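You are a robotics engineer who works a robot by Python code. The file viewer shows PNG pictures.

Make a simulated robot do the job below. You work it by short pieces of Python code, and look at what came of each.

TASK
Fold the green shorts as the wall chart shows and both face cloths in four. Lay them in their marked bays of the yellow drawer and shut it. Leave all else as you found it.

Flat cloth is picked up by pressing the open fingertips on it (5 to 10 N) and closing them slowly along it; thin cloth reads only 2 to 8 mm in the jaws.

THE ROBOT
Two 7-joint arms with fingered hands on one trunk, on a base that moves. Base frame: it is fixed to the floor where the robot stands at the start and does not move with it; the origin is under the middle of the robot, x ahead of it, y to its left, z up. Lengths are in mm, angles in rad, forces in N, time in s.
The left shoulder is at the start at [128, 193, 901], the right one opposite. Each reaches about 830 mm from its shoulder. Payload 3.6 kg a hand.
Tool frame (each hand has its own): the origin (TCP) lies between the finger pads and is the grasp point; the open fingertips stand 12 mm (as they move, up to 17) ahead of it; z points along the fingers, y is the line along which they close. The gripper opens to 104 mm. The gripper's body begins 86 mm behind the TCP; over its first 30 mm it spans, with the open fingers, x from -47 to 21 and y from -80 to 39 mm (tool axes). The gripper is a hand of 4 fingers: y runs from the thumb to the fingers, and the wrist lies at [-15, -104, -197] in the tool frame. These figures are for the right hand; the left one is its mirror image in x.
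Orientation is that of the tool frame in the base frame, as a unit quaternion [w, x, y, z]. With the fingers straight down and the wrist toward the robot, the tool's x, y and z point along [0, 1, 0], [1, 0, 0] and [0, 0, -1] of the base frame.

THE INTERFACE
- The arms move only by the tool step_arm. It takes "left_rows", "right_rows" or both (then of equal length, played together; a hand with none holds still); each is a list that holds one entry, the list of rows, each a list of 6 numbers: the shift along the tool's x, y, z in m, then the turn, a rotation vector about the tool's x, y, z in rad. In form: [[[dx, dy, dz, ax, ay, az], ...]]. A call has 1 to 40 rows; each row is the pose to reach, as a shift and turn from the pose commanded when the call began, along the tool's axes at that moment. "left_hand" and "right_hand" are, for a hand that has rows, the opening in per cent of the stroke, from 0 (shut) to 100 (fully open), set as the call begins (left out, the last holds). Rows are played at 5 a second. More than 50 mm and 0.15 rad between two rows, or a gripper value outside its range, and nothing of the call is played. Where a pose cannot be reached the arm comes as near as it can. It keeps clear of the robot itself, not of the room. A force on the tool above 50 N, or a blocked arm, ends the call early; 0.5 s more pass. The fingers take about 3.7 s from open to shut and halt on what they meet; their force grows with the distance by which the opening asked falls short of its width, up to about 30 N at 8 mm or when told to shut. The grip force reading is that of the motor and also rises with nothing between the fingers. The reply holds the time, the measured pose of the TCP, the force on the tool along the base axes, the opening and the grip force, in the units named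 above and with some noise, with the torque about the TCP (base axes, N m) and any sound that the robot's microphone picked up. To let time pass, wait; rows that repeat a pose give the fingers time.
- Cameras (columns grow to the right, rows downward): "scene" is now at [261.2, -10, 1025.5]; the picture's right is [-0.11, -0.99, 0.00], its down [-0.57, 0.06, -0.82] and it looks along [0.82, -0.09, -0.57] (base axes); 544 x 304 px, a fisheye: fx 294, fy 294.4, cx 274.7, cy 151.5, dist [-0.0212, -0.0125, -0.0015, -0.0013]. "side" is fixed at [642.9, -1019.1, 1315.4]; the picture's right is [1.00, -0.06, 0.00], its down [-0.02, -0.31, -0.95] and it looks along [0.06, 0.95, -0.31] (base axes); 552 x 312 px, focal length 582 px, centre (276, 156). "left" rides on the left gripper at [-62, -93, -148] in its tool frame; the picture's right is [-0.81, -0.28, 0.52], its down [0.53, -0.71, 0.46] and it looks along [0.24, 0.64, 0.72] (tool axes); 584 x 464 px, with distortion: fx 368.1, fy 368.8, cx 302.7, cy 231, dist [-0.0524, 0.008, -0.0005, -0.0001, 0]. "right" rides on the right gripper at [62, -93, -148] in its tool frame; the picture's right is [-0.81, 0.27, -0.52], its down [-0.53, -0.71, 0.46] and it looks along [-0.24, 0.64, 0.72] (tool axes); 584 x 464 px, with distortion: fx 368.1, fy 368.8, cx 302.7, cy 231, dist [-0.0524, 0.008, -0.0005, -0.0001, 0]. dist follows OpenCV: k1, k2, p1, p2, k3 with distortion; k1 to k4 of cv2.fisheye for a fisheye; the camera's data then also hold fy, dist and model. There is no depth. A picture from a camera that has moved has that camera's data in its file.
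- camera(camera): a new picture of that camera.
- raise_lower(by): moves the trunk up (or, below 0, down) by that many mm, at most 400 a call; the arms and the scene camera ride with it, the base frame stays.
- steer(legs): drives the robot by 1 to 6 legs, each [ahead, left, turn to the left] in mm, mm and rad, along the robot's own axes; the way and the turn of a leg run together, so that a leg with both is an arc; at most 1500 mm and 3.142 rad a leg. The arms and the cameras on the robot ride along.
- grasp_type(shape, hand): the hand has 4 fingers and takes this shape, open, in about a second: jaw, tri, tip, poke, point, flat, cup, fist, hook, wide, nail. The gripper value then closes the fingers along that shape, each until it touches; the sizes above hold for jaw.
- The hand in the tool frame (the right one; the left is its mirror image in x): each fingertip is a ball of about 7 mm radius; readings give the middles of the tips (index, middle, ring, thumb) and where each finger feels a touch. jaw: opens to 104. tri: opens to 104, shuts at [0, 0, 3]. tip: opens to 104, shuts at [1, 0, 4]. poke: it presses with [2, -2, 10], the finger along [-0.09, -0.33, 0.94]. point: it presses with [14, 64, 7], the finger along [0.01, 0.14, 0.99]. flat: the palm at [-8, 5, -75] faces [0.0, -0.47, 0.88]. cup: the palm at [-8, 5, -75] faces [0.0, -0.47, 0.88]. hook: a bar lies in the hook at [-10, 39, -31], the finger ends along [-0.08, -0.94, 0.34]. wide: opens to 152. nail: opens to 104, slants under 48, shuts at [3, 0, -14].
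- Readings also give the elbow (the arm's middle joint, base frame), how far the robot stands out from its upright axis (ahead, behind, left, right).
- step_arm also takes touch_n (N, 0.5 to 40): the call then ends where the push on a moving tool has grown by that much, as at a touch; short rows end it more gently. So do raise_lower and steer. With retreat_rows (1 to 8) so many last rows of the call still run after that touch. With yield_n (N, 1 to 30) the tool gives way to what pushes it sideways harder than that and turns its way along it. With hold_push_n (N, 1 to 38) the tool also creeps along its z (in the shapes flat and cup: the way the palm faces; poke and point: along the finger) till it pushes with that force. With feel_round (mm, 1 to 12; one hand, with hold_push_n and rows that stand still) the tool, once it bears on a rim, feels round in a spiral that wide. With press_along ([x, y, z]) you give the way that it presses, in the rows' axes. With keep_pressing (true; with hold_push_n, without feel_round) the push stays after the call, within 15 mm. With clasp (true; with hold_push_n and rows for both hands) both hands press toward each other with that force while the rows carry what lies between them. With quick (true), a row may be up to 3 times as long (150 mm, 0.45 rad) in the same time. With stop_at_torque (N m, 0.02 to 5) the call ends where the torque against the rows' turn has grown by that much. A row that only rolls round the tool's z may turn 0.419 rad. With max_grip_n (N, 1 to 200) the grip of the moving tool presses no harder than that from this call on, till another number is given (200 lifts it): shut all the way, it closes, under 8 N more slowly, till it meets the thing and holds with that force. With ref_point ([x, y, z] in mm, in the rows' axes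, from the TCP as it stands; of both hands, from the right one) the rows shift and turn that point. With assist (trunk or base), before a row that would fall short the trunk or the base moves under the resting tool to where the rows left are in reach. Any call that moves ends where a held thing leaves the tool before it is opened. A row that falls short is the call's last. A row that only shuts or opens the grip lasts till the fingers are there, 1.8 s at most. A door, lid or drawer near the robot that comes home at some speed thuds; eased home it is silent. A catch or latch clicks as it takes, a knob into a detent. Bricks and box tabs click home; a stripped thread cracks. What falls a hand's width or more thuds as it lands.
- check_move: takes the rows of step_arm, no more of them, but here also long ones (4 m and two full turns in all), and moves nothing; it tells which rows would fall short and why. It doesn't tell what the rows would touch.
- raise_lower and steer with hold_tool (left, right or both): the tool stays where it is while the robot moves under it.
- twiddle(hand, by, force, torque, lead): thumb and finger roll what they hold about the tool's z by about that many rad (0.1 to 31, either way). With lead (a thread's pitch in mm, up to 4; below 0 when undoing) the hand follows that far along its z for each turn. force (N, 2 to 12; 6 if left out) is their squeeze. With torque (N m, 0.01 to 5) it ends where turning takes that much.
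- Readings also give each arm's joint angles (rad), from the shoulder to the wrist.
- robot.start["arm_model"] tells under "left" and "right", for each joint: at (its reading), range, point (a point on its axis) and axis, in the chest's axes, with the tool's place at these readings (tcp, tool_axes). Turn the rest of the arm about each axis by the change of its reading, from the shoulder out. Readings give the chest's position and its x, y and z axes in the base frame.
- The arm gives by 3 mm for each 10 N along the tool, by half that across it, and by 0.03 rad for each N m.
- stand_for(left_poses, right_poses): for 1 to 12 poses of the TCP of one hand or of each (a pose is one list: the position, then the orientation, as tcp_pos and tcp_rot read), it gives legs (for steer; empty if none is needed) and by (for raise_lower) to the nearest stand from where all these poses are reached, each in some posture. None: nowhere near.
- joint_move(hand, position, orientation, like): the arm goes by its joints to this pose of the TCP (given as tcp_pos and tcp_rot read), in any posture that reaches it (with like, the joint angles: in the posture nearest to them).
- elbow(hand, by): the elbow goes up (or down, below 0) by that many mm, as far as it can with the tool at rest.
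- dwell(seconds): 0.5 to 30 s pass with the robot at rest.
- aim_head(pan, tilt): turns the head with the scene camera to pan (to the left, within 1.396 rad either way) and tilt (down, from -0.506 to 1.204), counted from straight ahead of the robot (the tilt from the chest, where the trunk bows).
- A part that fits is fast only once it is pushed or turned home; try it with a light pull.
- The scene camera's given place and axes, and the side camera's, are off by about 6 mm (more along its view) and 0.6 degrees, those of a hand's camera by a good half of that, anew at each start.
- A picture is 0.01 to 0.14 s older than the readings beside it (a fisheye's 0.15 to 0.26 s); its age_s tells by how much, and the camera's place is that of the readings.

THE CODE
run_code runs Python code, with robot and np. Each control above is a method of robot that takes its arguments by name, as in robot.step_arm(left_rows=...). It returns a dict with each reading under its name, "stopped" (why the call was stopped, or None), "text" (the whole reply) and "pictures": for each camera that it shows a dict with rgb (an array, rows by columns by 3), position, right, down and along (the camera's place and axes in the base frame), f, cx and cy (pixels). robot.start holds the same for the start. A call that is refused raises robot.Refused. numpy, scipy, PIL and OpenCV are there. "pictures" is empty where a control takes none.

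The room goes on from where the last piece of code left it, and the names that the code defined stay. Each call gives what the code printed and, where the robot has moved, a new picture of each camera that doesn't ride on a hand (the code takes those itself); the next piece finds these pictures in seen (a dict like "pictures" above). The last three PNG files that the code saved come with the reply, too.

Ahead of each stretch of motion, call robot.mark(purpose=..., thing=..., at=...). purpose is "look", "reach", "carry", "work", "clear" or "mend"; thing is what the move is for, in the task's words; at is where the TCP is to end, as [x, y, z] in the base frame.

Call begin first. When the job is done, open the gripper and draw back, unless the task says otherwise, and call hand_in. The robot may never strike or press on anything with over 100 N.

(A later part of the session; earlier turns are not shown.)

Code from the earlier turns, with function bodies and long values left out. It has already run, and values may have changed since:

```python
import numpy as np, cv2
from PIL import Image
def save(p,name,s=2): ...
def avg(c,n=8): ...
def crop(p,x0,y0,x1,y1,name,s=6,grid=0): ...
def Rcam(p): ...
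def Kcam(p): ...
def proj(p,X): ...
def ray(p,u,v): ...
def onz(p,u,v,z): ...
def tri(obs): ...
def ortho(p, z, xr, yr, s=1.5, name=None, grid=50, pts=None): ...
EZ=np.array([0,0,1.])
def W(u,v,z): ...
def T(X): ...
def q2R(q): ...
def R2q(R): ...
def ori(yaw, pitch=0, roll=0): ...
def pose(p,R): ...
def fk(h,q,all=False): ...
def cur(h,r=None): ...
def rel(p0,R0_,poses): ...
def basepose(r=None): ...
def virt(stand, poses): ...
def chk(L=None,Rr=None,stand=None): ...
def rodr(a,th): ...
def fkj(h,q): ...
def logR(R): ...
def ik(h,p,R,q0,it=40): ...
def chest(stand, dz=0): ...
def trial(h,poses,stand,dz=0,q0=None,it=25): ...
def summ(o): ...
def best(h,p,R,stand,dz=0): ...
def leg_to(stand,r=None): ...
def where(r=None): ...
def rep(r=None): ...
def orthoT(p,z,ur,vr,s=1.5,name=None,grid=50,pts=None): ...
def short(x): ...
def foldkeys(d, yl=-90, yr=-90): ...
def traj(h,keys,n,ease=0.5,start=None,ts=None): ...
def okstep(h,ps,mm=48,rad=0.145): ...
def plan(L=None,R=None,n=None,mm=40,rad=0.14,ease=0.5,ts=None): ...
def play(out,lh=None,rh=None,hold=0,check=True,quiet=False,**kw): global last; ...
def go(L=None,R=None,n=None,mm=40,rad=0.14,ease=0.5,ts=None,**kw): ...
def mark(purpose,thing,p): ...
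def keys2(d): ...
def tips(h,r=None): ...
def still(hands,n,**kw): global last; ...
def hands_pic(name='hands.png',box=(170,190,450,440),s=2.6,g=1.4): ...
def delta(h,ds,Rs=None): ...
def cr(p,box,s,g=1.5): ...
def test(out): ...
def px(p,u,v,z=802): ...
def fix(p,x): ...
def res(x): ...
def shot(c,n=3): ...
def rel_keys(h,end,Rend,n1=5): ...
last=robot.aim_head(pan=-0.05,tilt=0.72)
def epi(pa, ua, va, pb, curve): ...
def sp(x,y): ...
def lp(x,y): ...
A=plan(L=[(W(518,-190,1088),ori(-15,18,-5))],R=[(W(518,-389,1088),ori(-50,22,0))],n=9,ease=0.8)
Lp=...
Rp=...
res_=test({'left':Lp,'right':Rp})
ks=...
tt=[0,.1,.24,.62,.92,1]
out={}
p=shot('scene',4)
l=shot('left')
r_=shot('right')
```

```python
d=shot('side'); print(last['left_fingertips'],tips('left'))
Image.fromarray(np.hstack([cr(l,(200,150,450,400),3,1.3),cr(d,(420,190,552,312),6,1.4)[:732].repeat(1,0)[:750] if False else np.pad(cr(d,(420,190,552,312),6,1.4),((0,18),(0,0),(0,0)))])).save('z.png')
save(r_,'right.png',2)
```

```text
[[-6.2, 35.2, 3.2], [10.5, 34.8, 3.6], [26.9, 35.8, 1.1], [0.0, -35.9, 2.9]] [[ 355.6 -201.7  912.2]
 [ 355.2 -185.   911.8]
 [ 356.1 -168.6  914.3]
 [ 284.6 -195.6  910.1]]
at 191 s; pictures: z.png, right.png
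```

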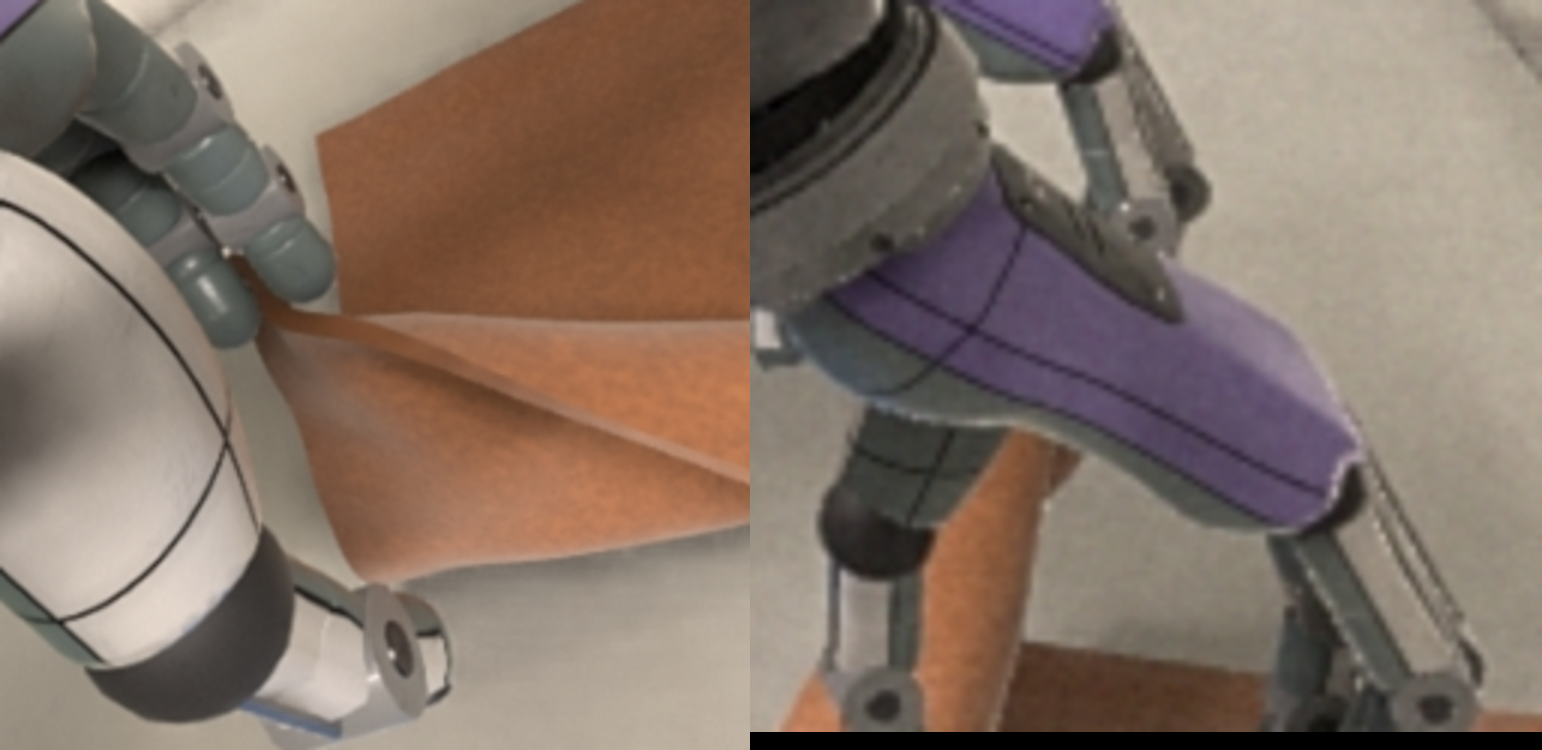

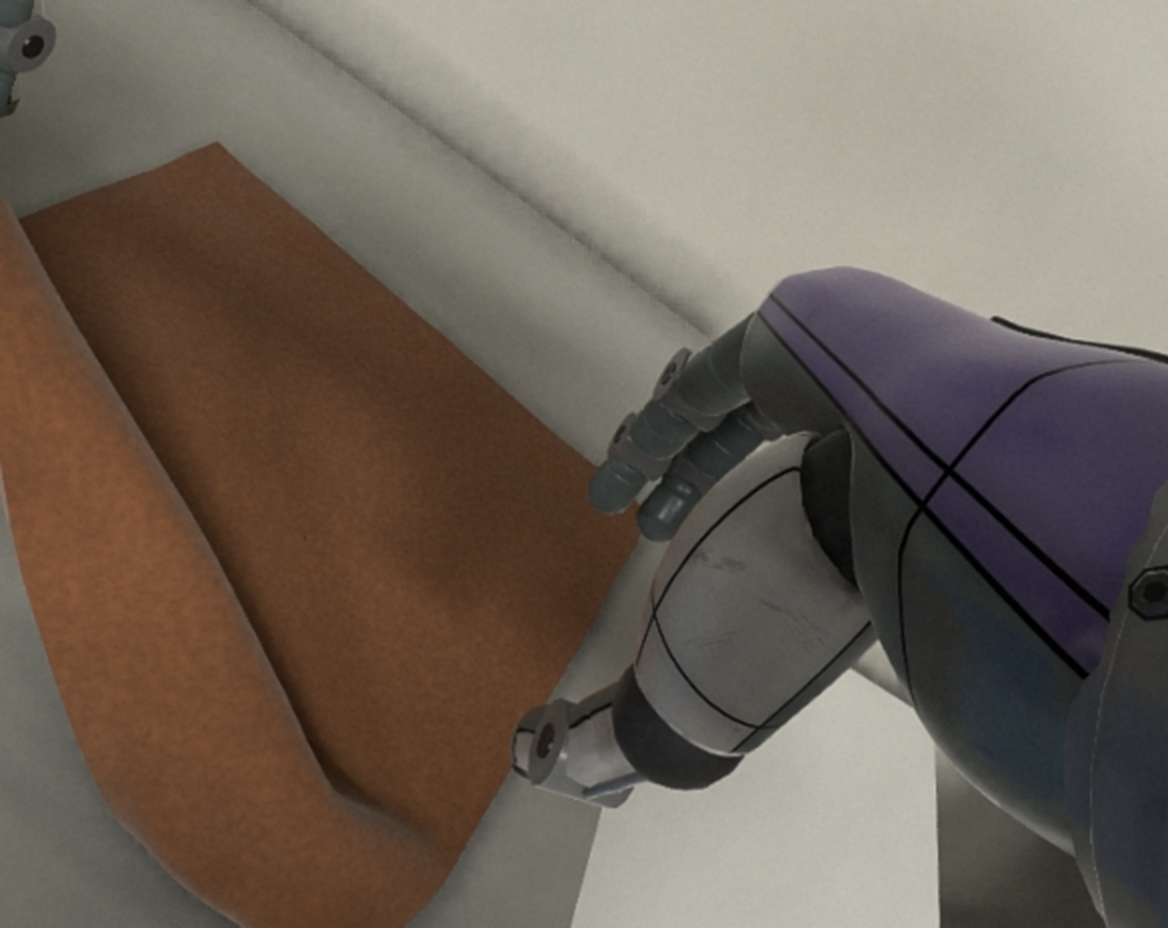

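```python
def at_tool(pt,R_,off): return np.asarray(pt)-R_@np.asarray(off,float)
Rl1=ori(-35,3); wedge=(2,35,5)
mark('mend','orange face cloth',at_tool(W(262,-168,852),Rl1,wedge))
x=go(L=[(at_tool(W(300,-180,890),ori(-20,3),wedge),ori(-20,3)),(at_tool(W(262,-168,852),Rl1,wedge),Rl1)],R=[(W(333,-384,880),ori(-7,0)),(W(336,-382,823),ori(-9,0))],n=10)
if x:
    p=shot('scene',2); l=shot('left',2); r_=shot('right',2)
    Image.fromarray(np.hstack([orthoT(q,804,(180,550),(-470,-110),1.45,pts=tips('right')) for q in (p,l,r_)])).save('o1.png')
```

```text
t 194.0 stopped None base (-220.7, -237.0, 0.0) chest 1117.5
  left uvz [ 232.1 -148.9  855.5] yaw -35 zax [ 0.04 -0.02 -1.  ] F [-0.3, -0.3, 0.3] w 56.6 gf 0.2 q [1.309, 0.862, -0.862, 2.337, 0.822, -1.342, 0.585]
  right uvz [ 335.1 -381.3  823.3] yaw -9 zax [-0.  0. -1.] F [-0.2, 0.2, 0.0] w 56.9 gf 0.1 q [2.342, 0.71, -2.121, 1.979, -2.3, 1.112, -1.438]
at 194 s; pictures: scene, side, o1.png
```

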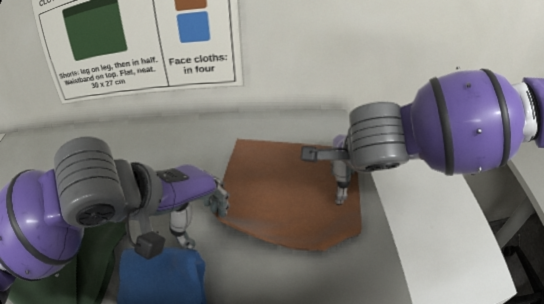

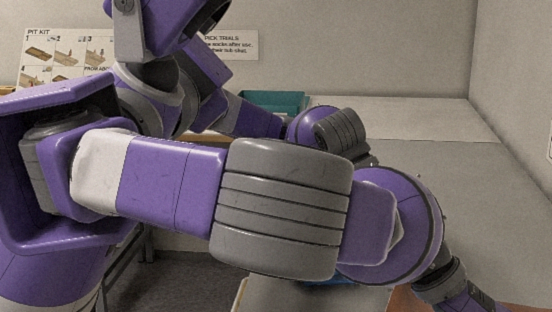

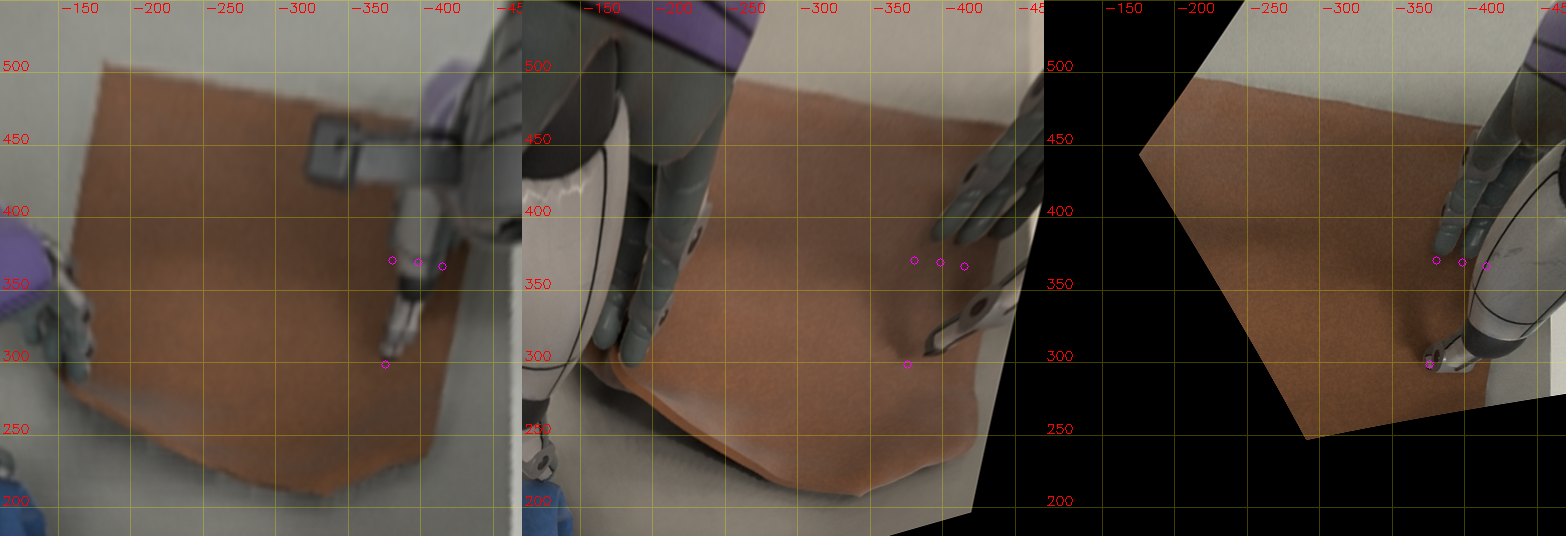

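```python
still(['right'],7,hold_push_n=9,keep_pressing=True)
mark('mend','orange face cloth',at_tool(W(240,-110,866),Rl1,wedge))
x=go(L=[(at_tool(W(240,-110,866),Rl1,wedge),Rl1)],n=10,ease=0.2,touch_n=9)
p=shot('scene',2); l=shot('left',2); r_=shot('right',2)
Image.fromarray(np.hstack([orthoT(p,804,(180,550),(-470,-70),1.9,pts=tips('right')),cr(l,(180,130,532,482),2,1.2)[:703]])).save('o1.png')
```

```text
t 195.7 stopped None base (-220.7, -237.0, 0.0) chest 1117.6
  left uvz [ 231.5 -148.9  855.7] yaw -35 zax [ 0.04 -0.03 -1.  ] F [-0.2, -0.3, 0.2] w 56.6 gf 0.0 q [1.309, 0.862, -0.862, 2.337, 0.822, -1.342, 0.585]
  right uvz [ 335.5 -381.   813.5] yaw -9 zax [-0.  0. -1.] F [-0.8, -0.7, 11.3] w 58.9 gf 0.1 q [2.314, 0.705, -2.122, 1.967, -2.332, 1.105, -1.421]
t 198.7 stopped None base (-220.7, -237.0, 0.0) chest 1117.5
  left uvz [210.3 -91.7 869. ] yaw -35 zax [ 0.04 -0.03 -1.  ] F [0.0, 0.0, -0.2] w 56.6 gf 0.0 q [1.227, 1.119, -0.745, 2.423, 0.974, -1.204, 0.525]
  right uvz [ 335.5 -380.9  813.4] yaw -9 zax [-0.  0. -1.] F [0.6, 0.3, 8.5] w 57.3 gf 0.0 q [2.314, 0.705, -2.122, 1.969, -2.334, 1.105, -1.422]
at 199 s; pictures: scene, side, o1.png
```

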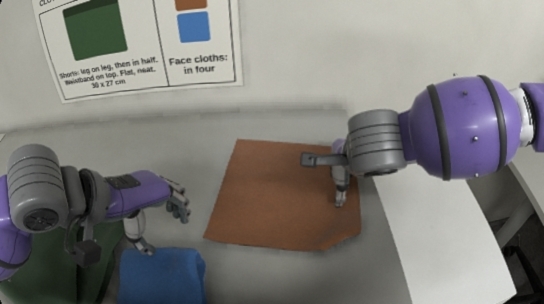

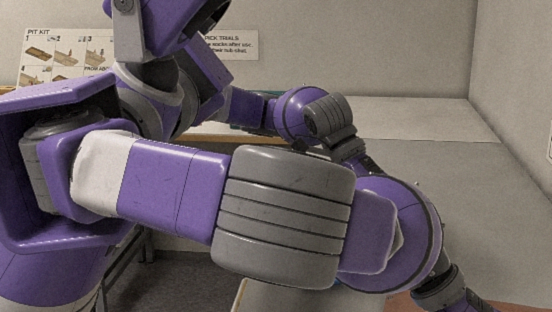

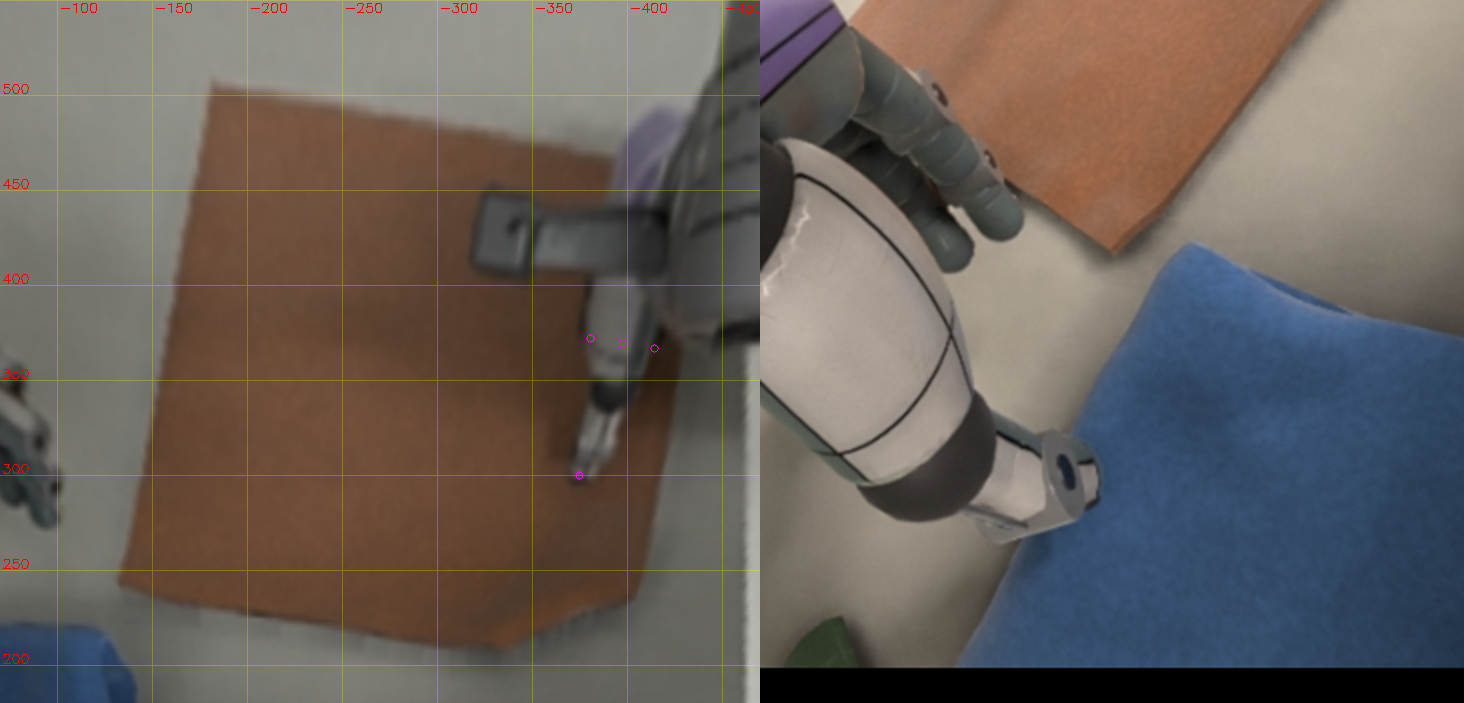

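```python
mark('reach','orange face cloth',W(365.5,-197.5,814))
x=go(L=[(W(320,-170,875),ori(-15,0)),(W(365.5,-197.5,845),ori(-9.5,0)),(W(365.5,-197.5,821),ori(-9.5,0))],n=10)
if x:
    still(['left'],6,hold_push_n=8)
    print(last['left_ft_torque'],last['right_ft_torque'])
    if min(last['left_ft_force'][2],last['right_ft_force'][2])>4.5:
        mark('work','orange face cloth',W(365.5,-197.5,814))
        still(['left','right'],11,hold_push_n=7,left_hand=0,right_hand=0,max_grip_n=12)
        print(last['left_fingertips'],last['right_fingertips'])
    hands_pic(box=(0,100,584,464),s=1.3,g=1.2)
```

```text
t 201.1 stopped None base (-220.7, -237.0, 0.0) chest 1117.9
  left uvz [ 365.5 -196.8  822.4] yaw -10 zax [ 0. -0. -1.] F [-0.2, -0.2, 0.1] w 56.6 gf 0.1 q [1.487, 0.445, -1.002, 1.765, 0.534, -1.461, 0.841]
  right uvz [ 335.9 -381.   813.3] yaw -9 zax [ 0.  0. -1.] F [-0.6, 0.5, 9.6] w 56.4 gf 0.0 q [2.313, 0.705, -2.124, 1.967, -2.339, 1.105, -1.421]
t 202.8 stopped None base (-220.7, -237.0, 0.0) chest 1118.0
  left uvz [ 366.  -196.8  814.1] yaw -10 zax [ 0.01 -0.   -1.  ] F [-0.3, 0.6, 9.4] w 57.8 gf 0.0 q [1.47, 0.445, -1.005, 1.756, 0.515, -1.438, 0.841]
  right uvz [ 335.  -381.   813.1] yaw -9 zax [-0.  0. -1.] F [0.0, -0.3, 8.5] w 51.8 gf 0.9 q [2.311, 0.705, -2.122, 1.967, -2.335, 1.103, -1.422]
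[0.08, 0.01, 0.08] [0.02, 0.01, 0.01]
t 207.8 stopped None base (-220.7, -237.0, 0.0) chest 1117.9
  left uvz [ 366.6 -197.3  814.7] yaw -10 zax [ 0.01 -0.   -1.  ] F [-0.5, 0.8, 7.3] w 0.0 gf 12.0 q [1.47, 0.445, -1.005, 1.758, 0.513, -1.436, 0.843]
  right uvz [ 335.5 -381.   812.3] yaw -9 zax [ 0.  0. -1.] F [1.4, -0.1, 6.8] w 10.3 gf 12.1 q [2.309, 0.705, -2.122, 1.967, -2.34, 1.103, -1.419]
[[-8.3, 4.5, 5.2], [11.8, 4.4, 3.1], [27.2, 0.1, 0.8], [0.6, -10.3, 3.6]] [[5.8, 10.2, 2.7], [-10.8, 8.6, 2.0], [-27.5, 6.4, 0.5], [0.4, -7.4, 0.5]]
at 208 s; pictures: scene, side, hands.png
```

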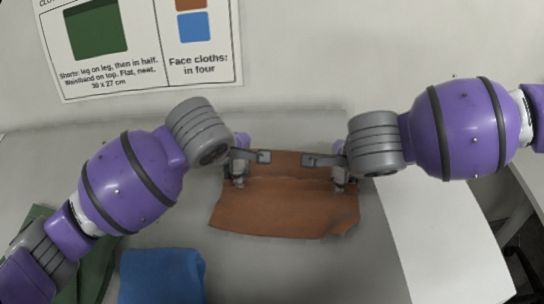

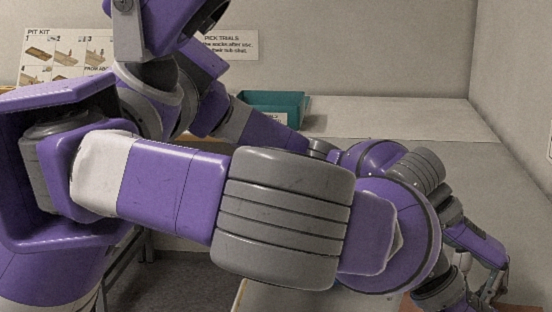

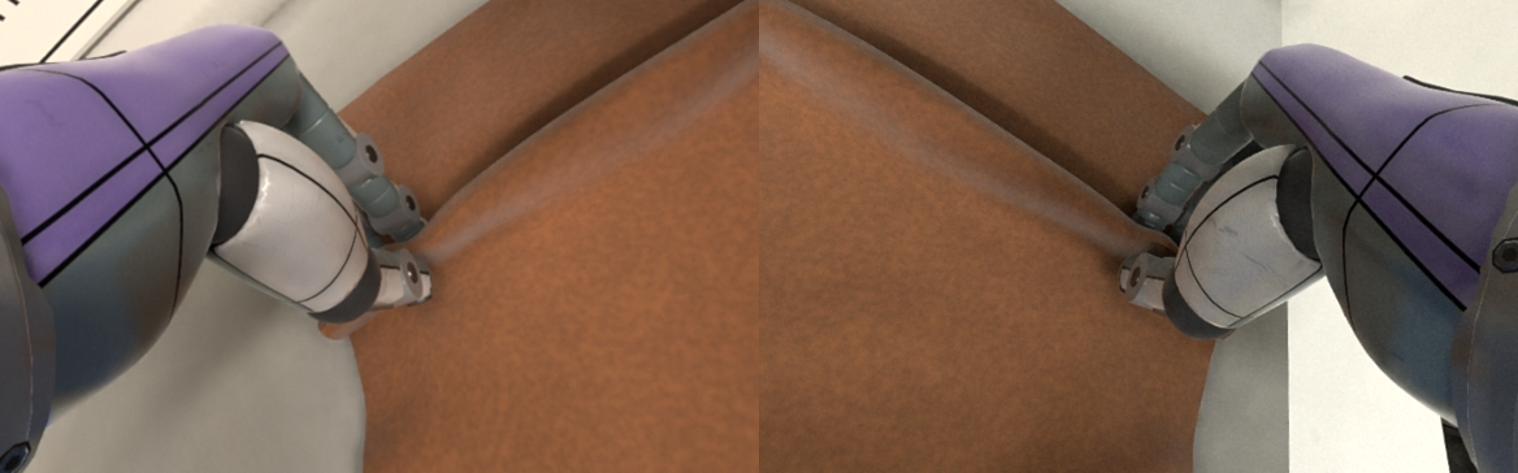

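```python
mark('work','orange face cloth',W(430,-192,945))
a=delta('left',[(0,0,2),(0,0,6)]); b=delta('right',[(0,0,2),(0,0,6)])
Lp=a+traj('left',[(W(372,-196,865),ori(-8,2)),(W(430,-192,945),ori(0,10))],9,start=a[-1])
Rp=b+traj('right',[(W(346,-380,865),ori(-7.5,2)),(W(430,-377.5,945),ori(0,10))],9,start=b[-1])
x=play({'left':Lp,'right':Rp},lh=0,rh=0,max_grip_n=15)
hands_pic(box=(0,100,584,464),s=1.3,g=1.2)
p=shot('scene',2); Image.fromarray(cr(p,(190,70,390,230),6,1.2)).save('z.png')
```

```text
t 210.6 stopped None base (-220.7, -237.0, 0.0) chest 1117.8
  left uvz [ 430.4 -191.5  941.3] yaw 0 zax [ 0.16 -0.   -0.99] F [-0.2, -0.1, -0.5] w 0.0 gf 14.9 q [1.703, 0.353, -0.932, 1.655, 0.471, -1.576, 0.897]
  right uvz [ 430.2 -377.1  940. ] yaw 0 zax [ 0.17 -0.01 -0.99] F [0.0, 0.2, -0.4] w 5.2 gf 15.4 q [2.489, 0.679, -2.028, 1.747, -2.161, 0.96, -1.798]
at 212 s; pictures: scene, side, hands.png, z.png
```

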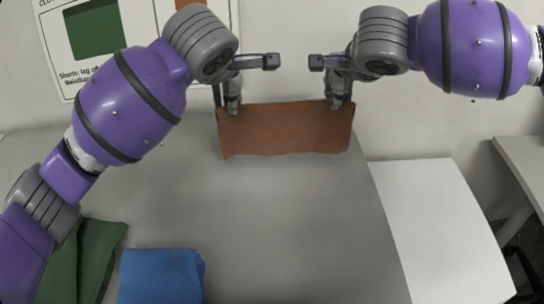

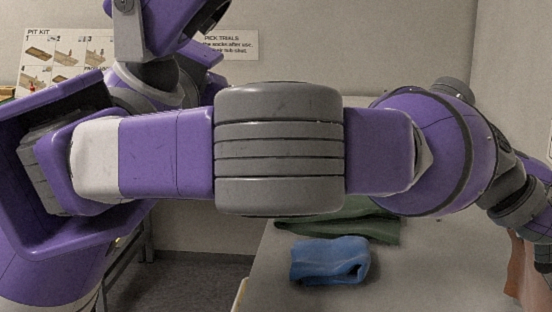

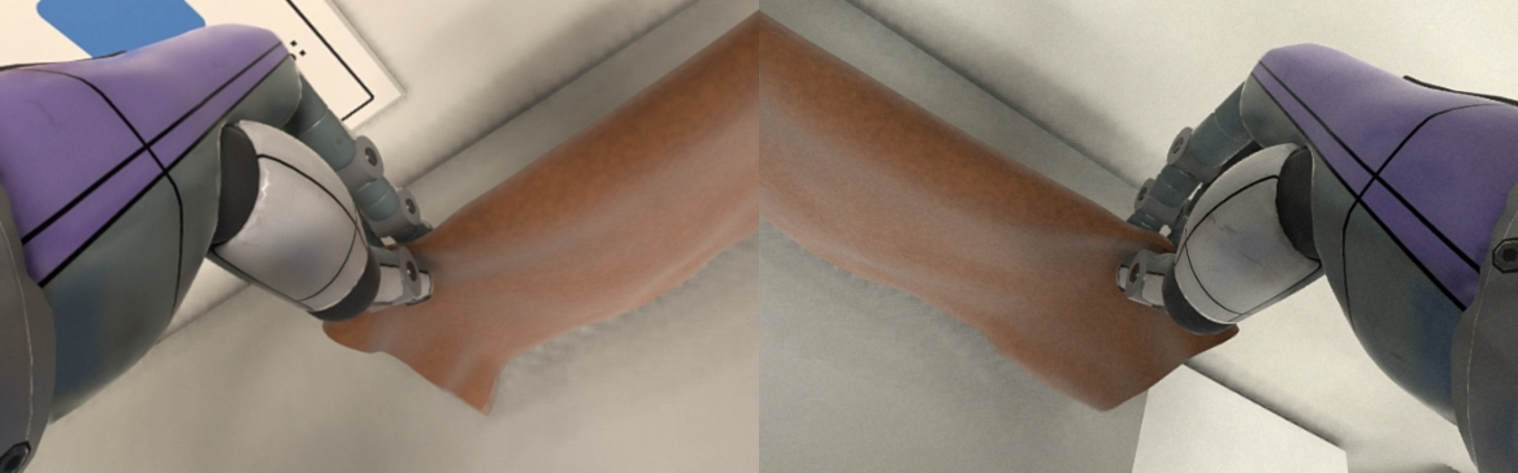

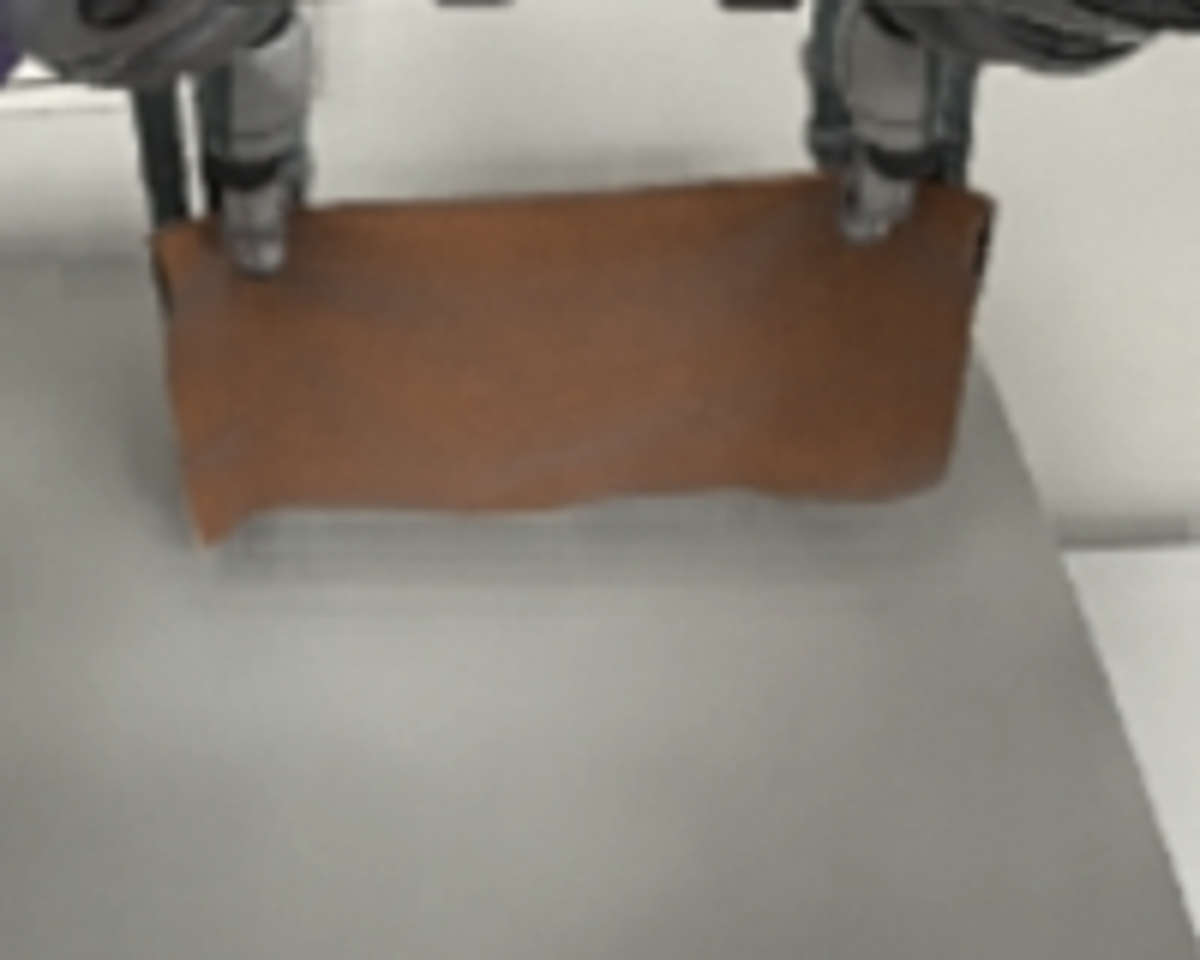

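```python
mark('work','orange face cloth',W(282,-192,820))
ks=[(417,920,10),(378,903,10),(334,868,10),(296,829,10),(282,820,10)]
x=go(L=[(W(u,-192,z),ori(0,p)) for u,z,p in ks],R=[(W(u,-377,z),ori(0,p)) for u,z,p in ks],n=15,ease=0.4)
if x:
    mark('clear','orange face cloth',W(258,-192,850))
    out={}
    for h in ('left','right'):
        t=T(cur(h)[0])
        out[h]=[(W(t[0]-2.3*(i+1),t[1],t[2]+1.2*(i+1)),ori(0,10-1.4*(i+1))) for i in range(5)]+[(W(t[0]-11.5-6*(i+1),t[1],t[2]+6+4*(i+1)),ori(0,2-i)) for i in range(2)]+[(W(t[0]-24,t[1],t[2]+30),ori(0,1))]
    x=play(out,lh=32,rh=32)
hands_pic(box=(0,100,584,464),s=1.3,g=1.2)
```

```text
t 215.3 stopped None base (-220.7, -237.0, 0.0) chest 1117.9
  left uvz [ 282.1 -192.5  819.6] yaw 0 zax [ 0.17 -0.   -0.98] F [0.3, -0.6, 1.1] w 0.0 gf 15.6 q [1.314, 0.525, -1.096, 2.185, 0.169, -1.679, 1.18]
  right uvz [ 281.3 -377.   821.2] yaw 0 zax [ 0.17 -0.   -0.99] F [0.5, 0.2, -0.6] w 5.2 gf 15.0 q [2.271, 0.84, -2.155, 2.286, -2.714, 1.223, -1.318]
t 217.4 stopped None base (-220.7, -237.0, 0.0) chest 1117.7
  left uvz [ 257.7 -192.6  849. ] yaw -0 zax [ 0.03  0.01 -1.  ] F [-0.1, -0.2, -0.2] w 34.3 gf 0.0 q [1.388, 0.485, -1.014, 2.224, 0.398, -1.861, 1.157]
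  right uvz [ 257.2 -376.8  850.8] yaw -0 zax [ 0.01  0.   -1.  ] F [0.2, 0.3, -0.5] w 31.8 gf 0.0 q [2.395, 0.874, -2.105, 2.32, -2.381, 1.197, -1.457]
at 217 s; pictures: scene, side, hands.png
```

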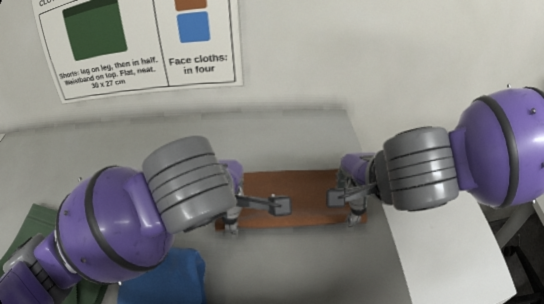

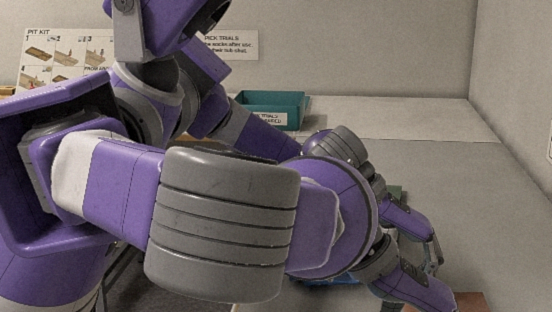

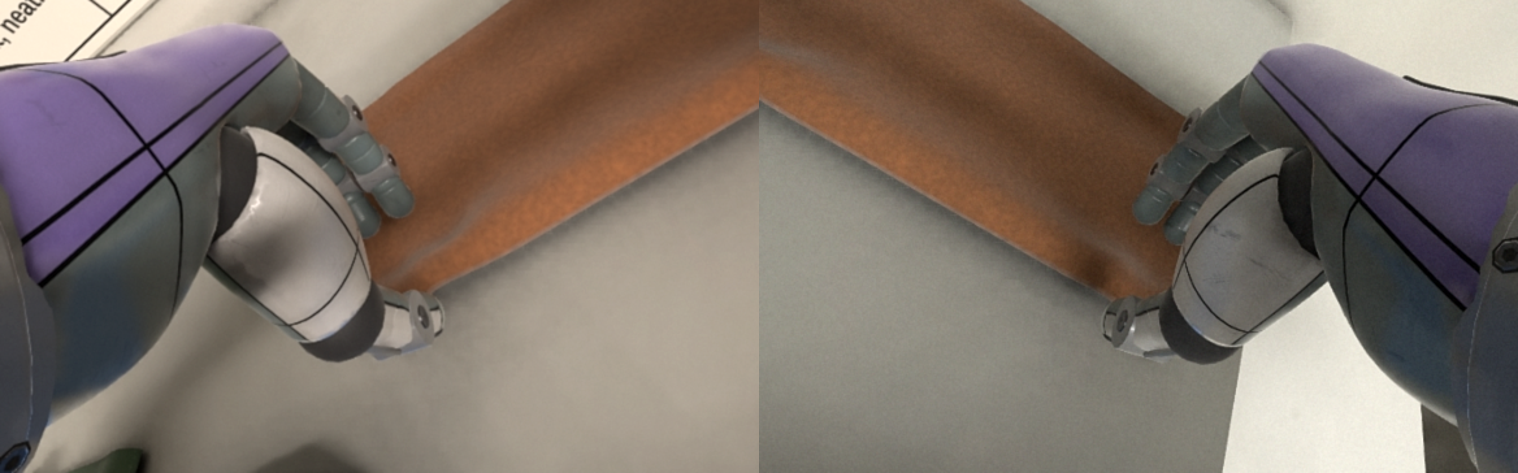

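```python
mark('reach','orange face cloth',W(318,-235,900))
x=go(L=[(W(275,-190,885),ori(-20,1)),(W(318,-225,905),ori(-85,0))],R=[(W(262,-400,890),ori(0,2)),(W(270,-500,930),ori(0,3))],lh=55,rh=55,ts=[0,0.25,1])
p=shot('scene',4); l=shot('left'); r_=shot('right')
Image.fromarray(np.hstack([orthoT(q,807,(200,460),(-460,-110),1.5) for q in (p,l,r_)])).save('o1.png')
Image.fromarray(np.hstack([cr(l,(0,0,584,464),1.3,1.2),cr(r_,(0,0,584,464),1.3,1.2)])).save('hands.png')
```

```text
t 220.6 stopped None base (-220.7, -237.0, 0.0) chest 1116.5
  left uvz [ 318.1 -224.2  905.4] yaw -85 zax [-0.   -0.01 -1.  ] F [-0.3, 0.0, -0.1] w 55.5 gf 0.0 q [1.669, 0.449, -0.874, 1.578, 1.468, -1.461, -0.548]
  right uvz [ 269.9 -500.5  930.3] yaw 0 zax [ 0.05 -0.   -1.  ] F [0.4, -0.1, -0.3] w 57.4 gf 0.0 q [2.608, 1.33, -2.03, 2.286, -2.096, 1.119, -2.049]
at 221 s; pictures: scene, side, o1.png, hands.png
```

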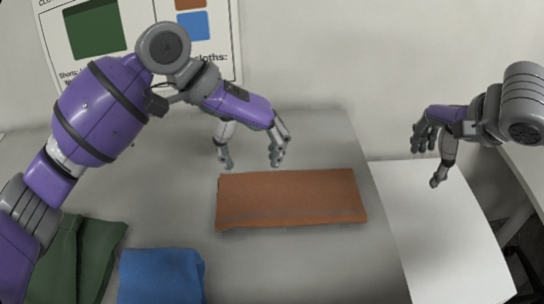

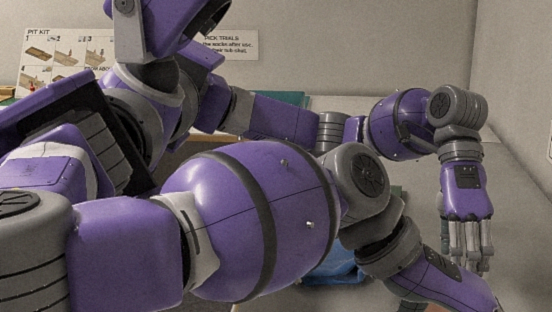

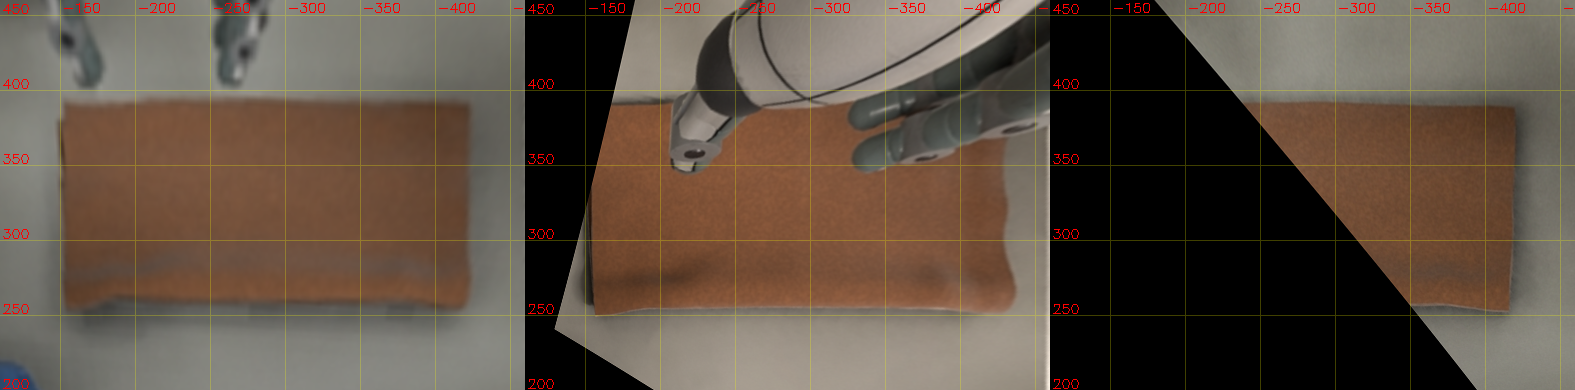

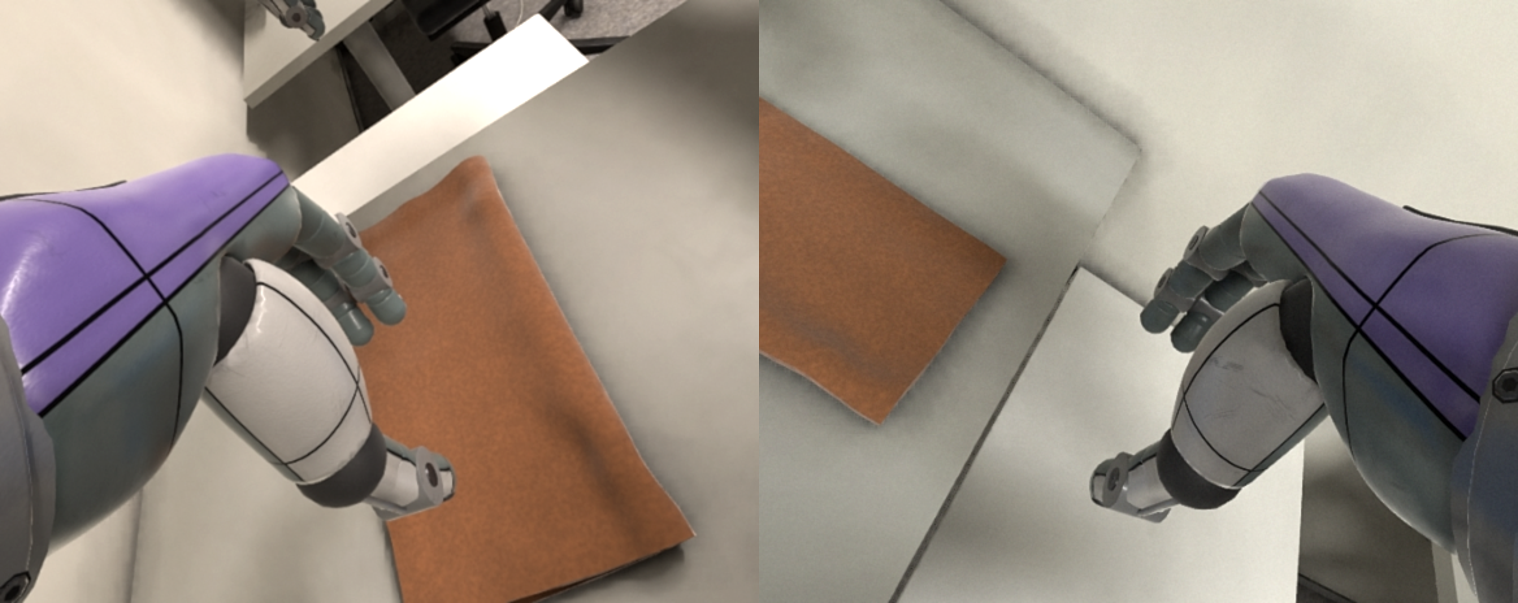

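```python
mark('reach','orange face cloth',W(317,-286,815))
x=go(L=[(W(317,-282,855),ori(-90,0)),(W(317,-286,824),ori(-90,0))],lh=62,n=7)
if x:
    still(['left'],7,hold_push_n=7)
    print(last['left_ft_torque']); print(tips('left'))
    if last['left_ft_force'][2]>4.5:
        mark('work','orange face cloth',W(317,-286,815))
        still(['left'],12,hold_push_n=7,left_hand=0,max_grip_n=13)
        print(last['left_fingertips'])
    l=shot('left'); p=shot('scene')
    Image.fromarray(np.hstack([cr(l,(100,60,550,460),1.8,1.2),cr(p,(200,120,380,264),5,1.2)])).save('hands.png')
```

```text
t 222.5 stopped None base (-220.7, -237.0, 0.0) chest 1116.5
  left uvz [ 317.7 -285.9  823.1] yaw -90 zax [-0.  0. -1.] F [-0.1, -0.2, 0.1] w 63.6 gf 0.1 q [1.58, 0.288, -0.974, 1.414, 1.363, -1.342, -0.682]
  right uvz [ 270.  -500.5  930.2] yaw -0 zax [ 0.05 -0.   -1.  ] F [0.1, 0.0, -0.6] w 57.4 gf 0.1 q [2.608, 1.33, -2.03, 2.286, -2.098, 1.119, -2.047]
t 224.4 stopped None base (-220.7, -237.0, 0.0) chest 1116.5
  left uvz [ 318.  -286.1  817. ] yaw -90 zax [ 0. -0. -1.] F [0.3, -0.1, 6.5] w 66.0 gf 8.8 q [1.569, 0.286, -0.974, 1.407, 1.358, -1.33, -0.698]
  right uvz [ 269.7 -500.3  930.4] yaw -0 zax [ 0.05 -0.   -1.  ] F [0.1, 0.1, -0.4] w 57.4 gf 0.1 q [2.608, 1.33, -2.03, 2.286, -2.098, 1.119, -2.047]
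[-0.03, 0.02, -0.02]
[[ 311.6 -325.6  812.5]
 [ 328.5 -325.5  812.8]
 [ 344.9 -325.2  816.8]
 [ 317.7 -246.   814. ]]
t 227.3 stopped None base (-220.7, -237.0, 0.0) chest 1116.5
  left uvz [ 317.8 -286.9  816.6] yaw -90 zax [ 0. -0. -1.] F [-0.7, -0.5, 7.9] w 11.2 gf 12.9 q [1.567, 0.284, -0.974, 1.407, 1.356, -1.33, -0.696]
  right uvz [ 269.7 -500.4  930.4] yaw -0 zax [ 0.05 -0.   -1.  ] F [0.3, 0.0, -0.3] w 57.4 gf 0.1 q [2.608, 1.33, -2.03, 2.286, -2.098, 1.119, -2.047]
[[-6.4, 11.7, 3.9], [10.8, 11.8, 4.5], [27.9, 7.6, 0.8], [-0.9, -9.4, 1.2]]
at 227 s; pictures: scene, side, hands.png
```

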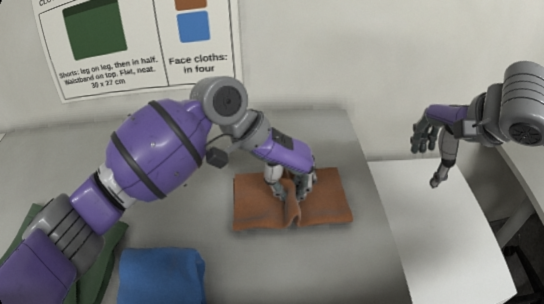

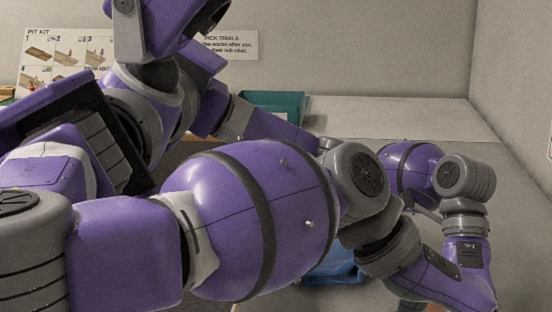

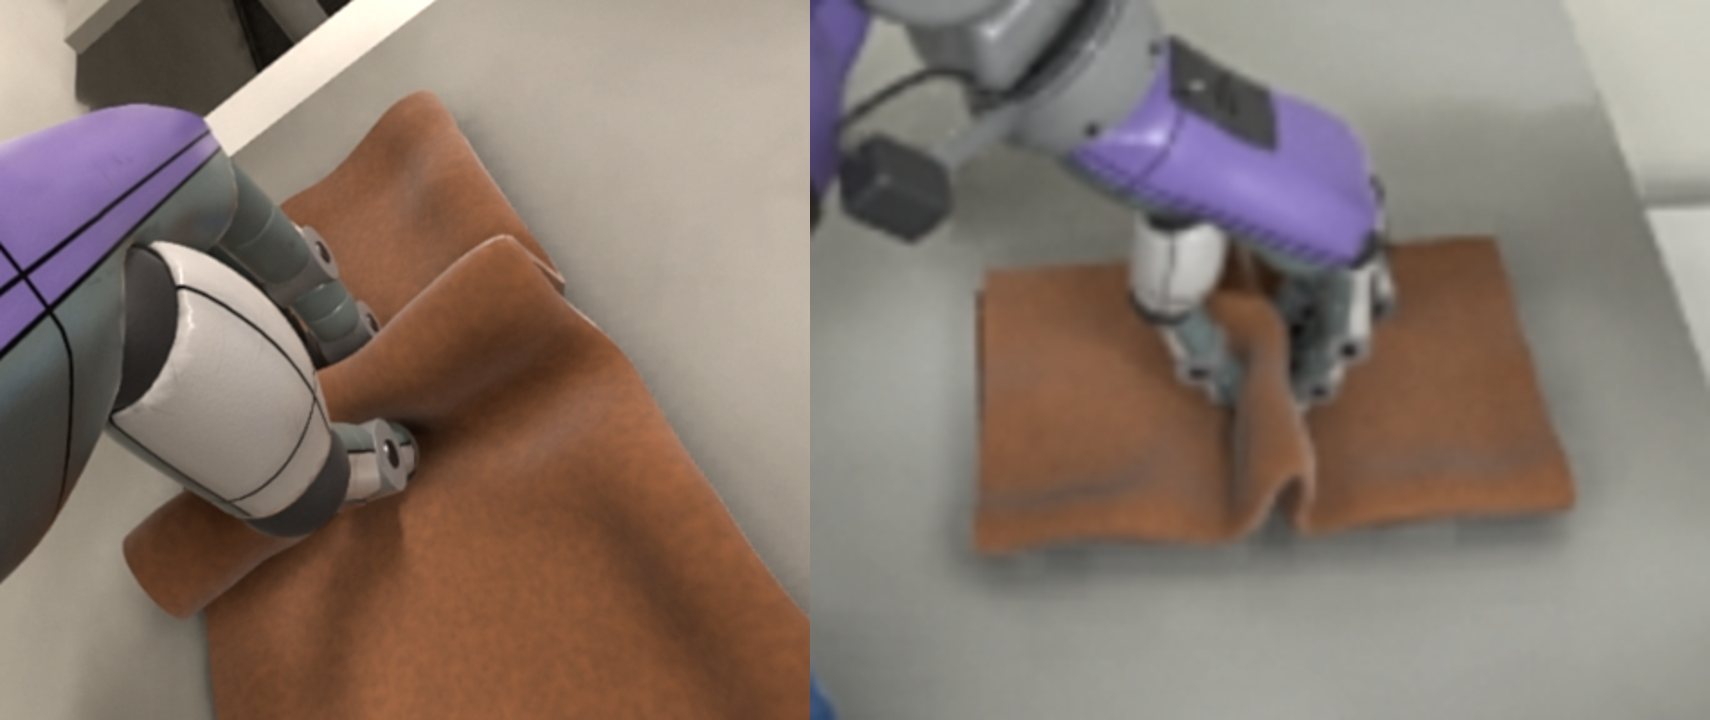

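```python
mark('work','orange face cloth',W(120,-222,945))
a=delta('left',[(0,0,2),(0,0,7)])
Lp=a+traj('left',[(W(315,-286,880),ori(-90,0)),(W(285,-280,938),ori(-90,0)),(W(120,-222,946),ori(-90,2))],17,start=a[-1],ease=0.7)
x=play({'left':Lp},lh=0,max_grip_n=14)
l=shot('left',2); p=shot('scene',2); r_=shot('right',2); d=shot('side',2)
Image.fromarray(np.hstack([cr(l,(0,0,584,464),1.3,1.2),cr(r_,(0,0,584,464),1.3,1.2)])).save('hands.png')
```

```text
t 231.7 stopped None base (-220.7, -237.0, 0.0) chest 1117.3
  left uvz [ 119.7 -221.2  943. ] yaw -90 zax [ 0.   -0.03 -1.  ] F [-0.1, 0.3, -0.3] w 7.8 gf 14.4 q [1.529, 0.639, -0.773, 2.375, 1.529, -1.51, -0.047]
  right uvz [ 270.  -500.5  930.2] yaw -0 zax [ 0.05 -0.   -1.  ] F [0.0, 0.1, -0.5] w 57.4 gf 0.1 q [2.604, 1.33, -2.032, 2.286, -2.1, 1.117, -2.047]
at 232 s; pictures: scene, side, hands.png
```

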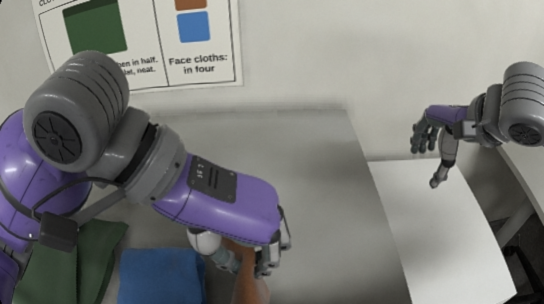

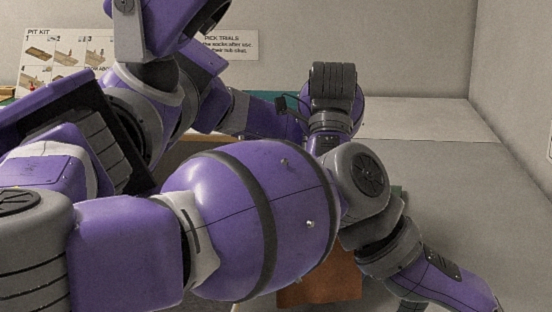

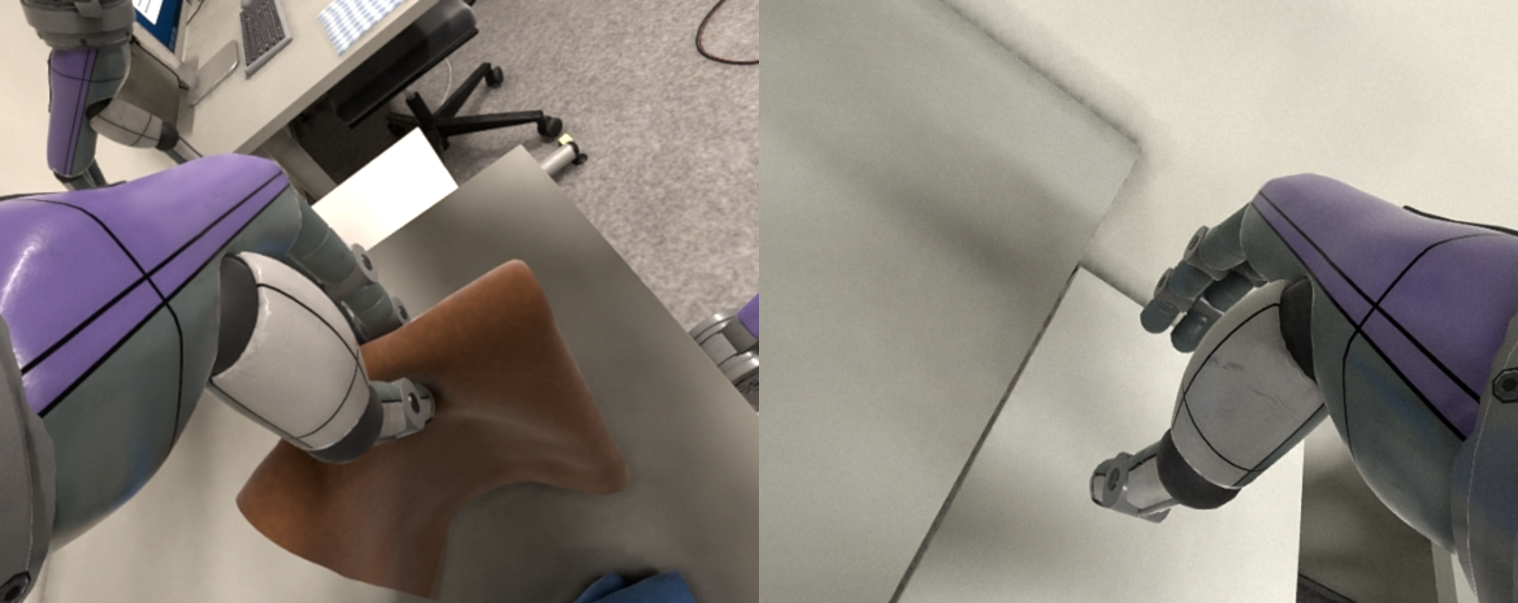

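```python
mark('work','orange face cloth',W(120,-348,824))
ks=[(-236,915,0),(-272,892,-4),(-316,850,-10),(-340,830,-14),(-348,824,-15)]
x=go(L=[(W(120,v,z),ori(-90,p_)) for v,z,p_ in ks],n=15)
l=shot('left',2); a1=cr(l,(0,0,584,464),1.3,1.2)
if x:
    mark('clear','orange face cloth',W(120,-392,870))
    t=T(cur('left')[0]); out=[]
    for i in range(6): out.append((W(t[0],t[1]-2.4*(i+1),t[2]+1.2*(i+1)),ori(-90,-15+0.5*i)))
    for i in range(3): out.append((W(t[0],t[1]-14.4-8*(i+1),t[2]+7+5*(i+1)),ori(-90,-12+i)))
    out+=[(W(t[0],t[1]-42,t[2]+36),ori(-90,-7)),(W(t[0],t[1]-43,t[2]+50),ori(-90,-4))]
    x=play({'left':out},lh=38)
l=shot('left',2)
Image.fromarray(np.hstack([a1,cr(l,(0,0,584,464),1.3,1.2)])).save('hands.png')
```

```text
t 236.0 stopped None base (-220.7, -237.0, 0.0) chest 1117.3
  left uvz [ 120.2 -349.2  825. ] yaw -90 zax [-0.01  0.25 -0.97] F [0.1, 0.4, 0.7] w 7.0 gf 13.8 q [1.545, 0.15, -1.246, 1.993, 1.066, -1.587, 0.072]
  right uvz [ 270.  -500.4  930.3] yaw -0 zax [ 0.05 -0.   -1.  ] F [0.0, -0.1, -0.5] w 57.4 gf 0.0 q [2.604, 1.328, -2.032, 2.286, -2.101, 1.117, -2.047]
t 238.6 stopped None base (-220.7, -237.0, 0.0) chest 1117.3
  left uvz [ 119.7 -392.1  874.7] yaw -90 zax [-0.    0.07 -1.  ] F [-0.1, -0.4, 0.1] w 39.5 gf 0.0 q [1.559, 0.087, -1.15, 2.002, 1.079, -1.522, 0.089]
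  right uvz [ 270.  -500.4  930.2] yaw -0 zax [ 0.05 -0.   -1.  ] F [-0.1, -0.1, -0.5] w 57.4 gf 0.0 q [2.604, 1.33, -2.032, 2.286, -2.101, 1.117, -2.047]
at 239 s; pictures: scene, side, hands.png
```

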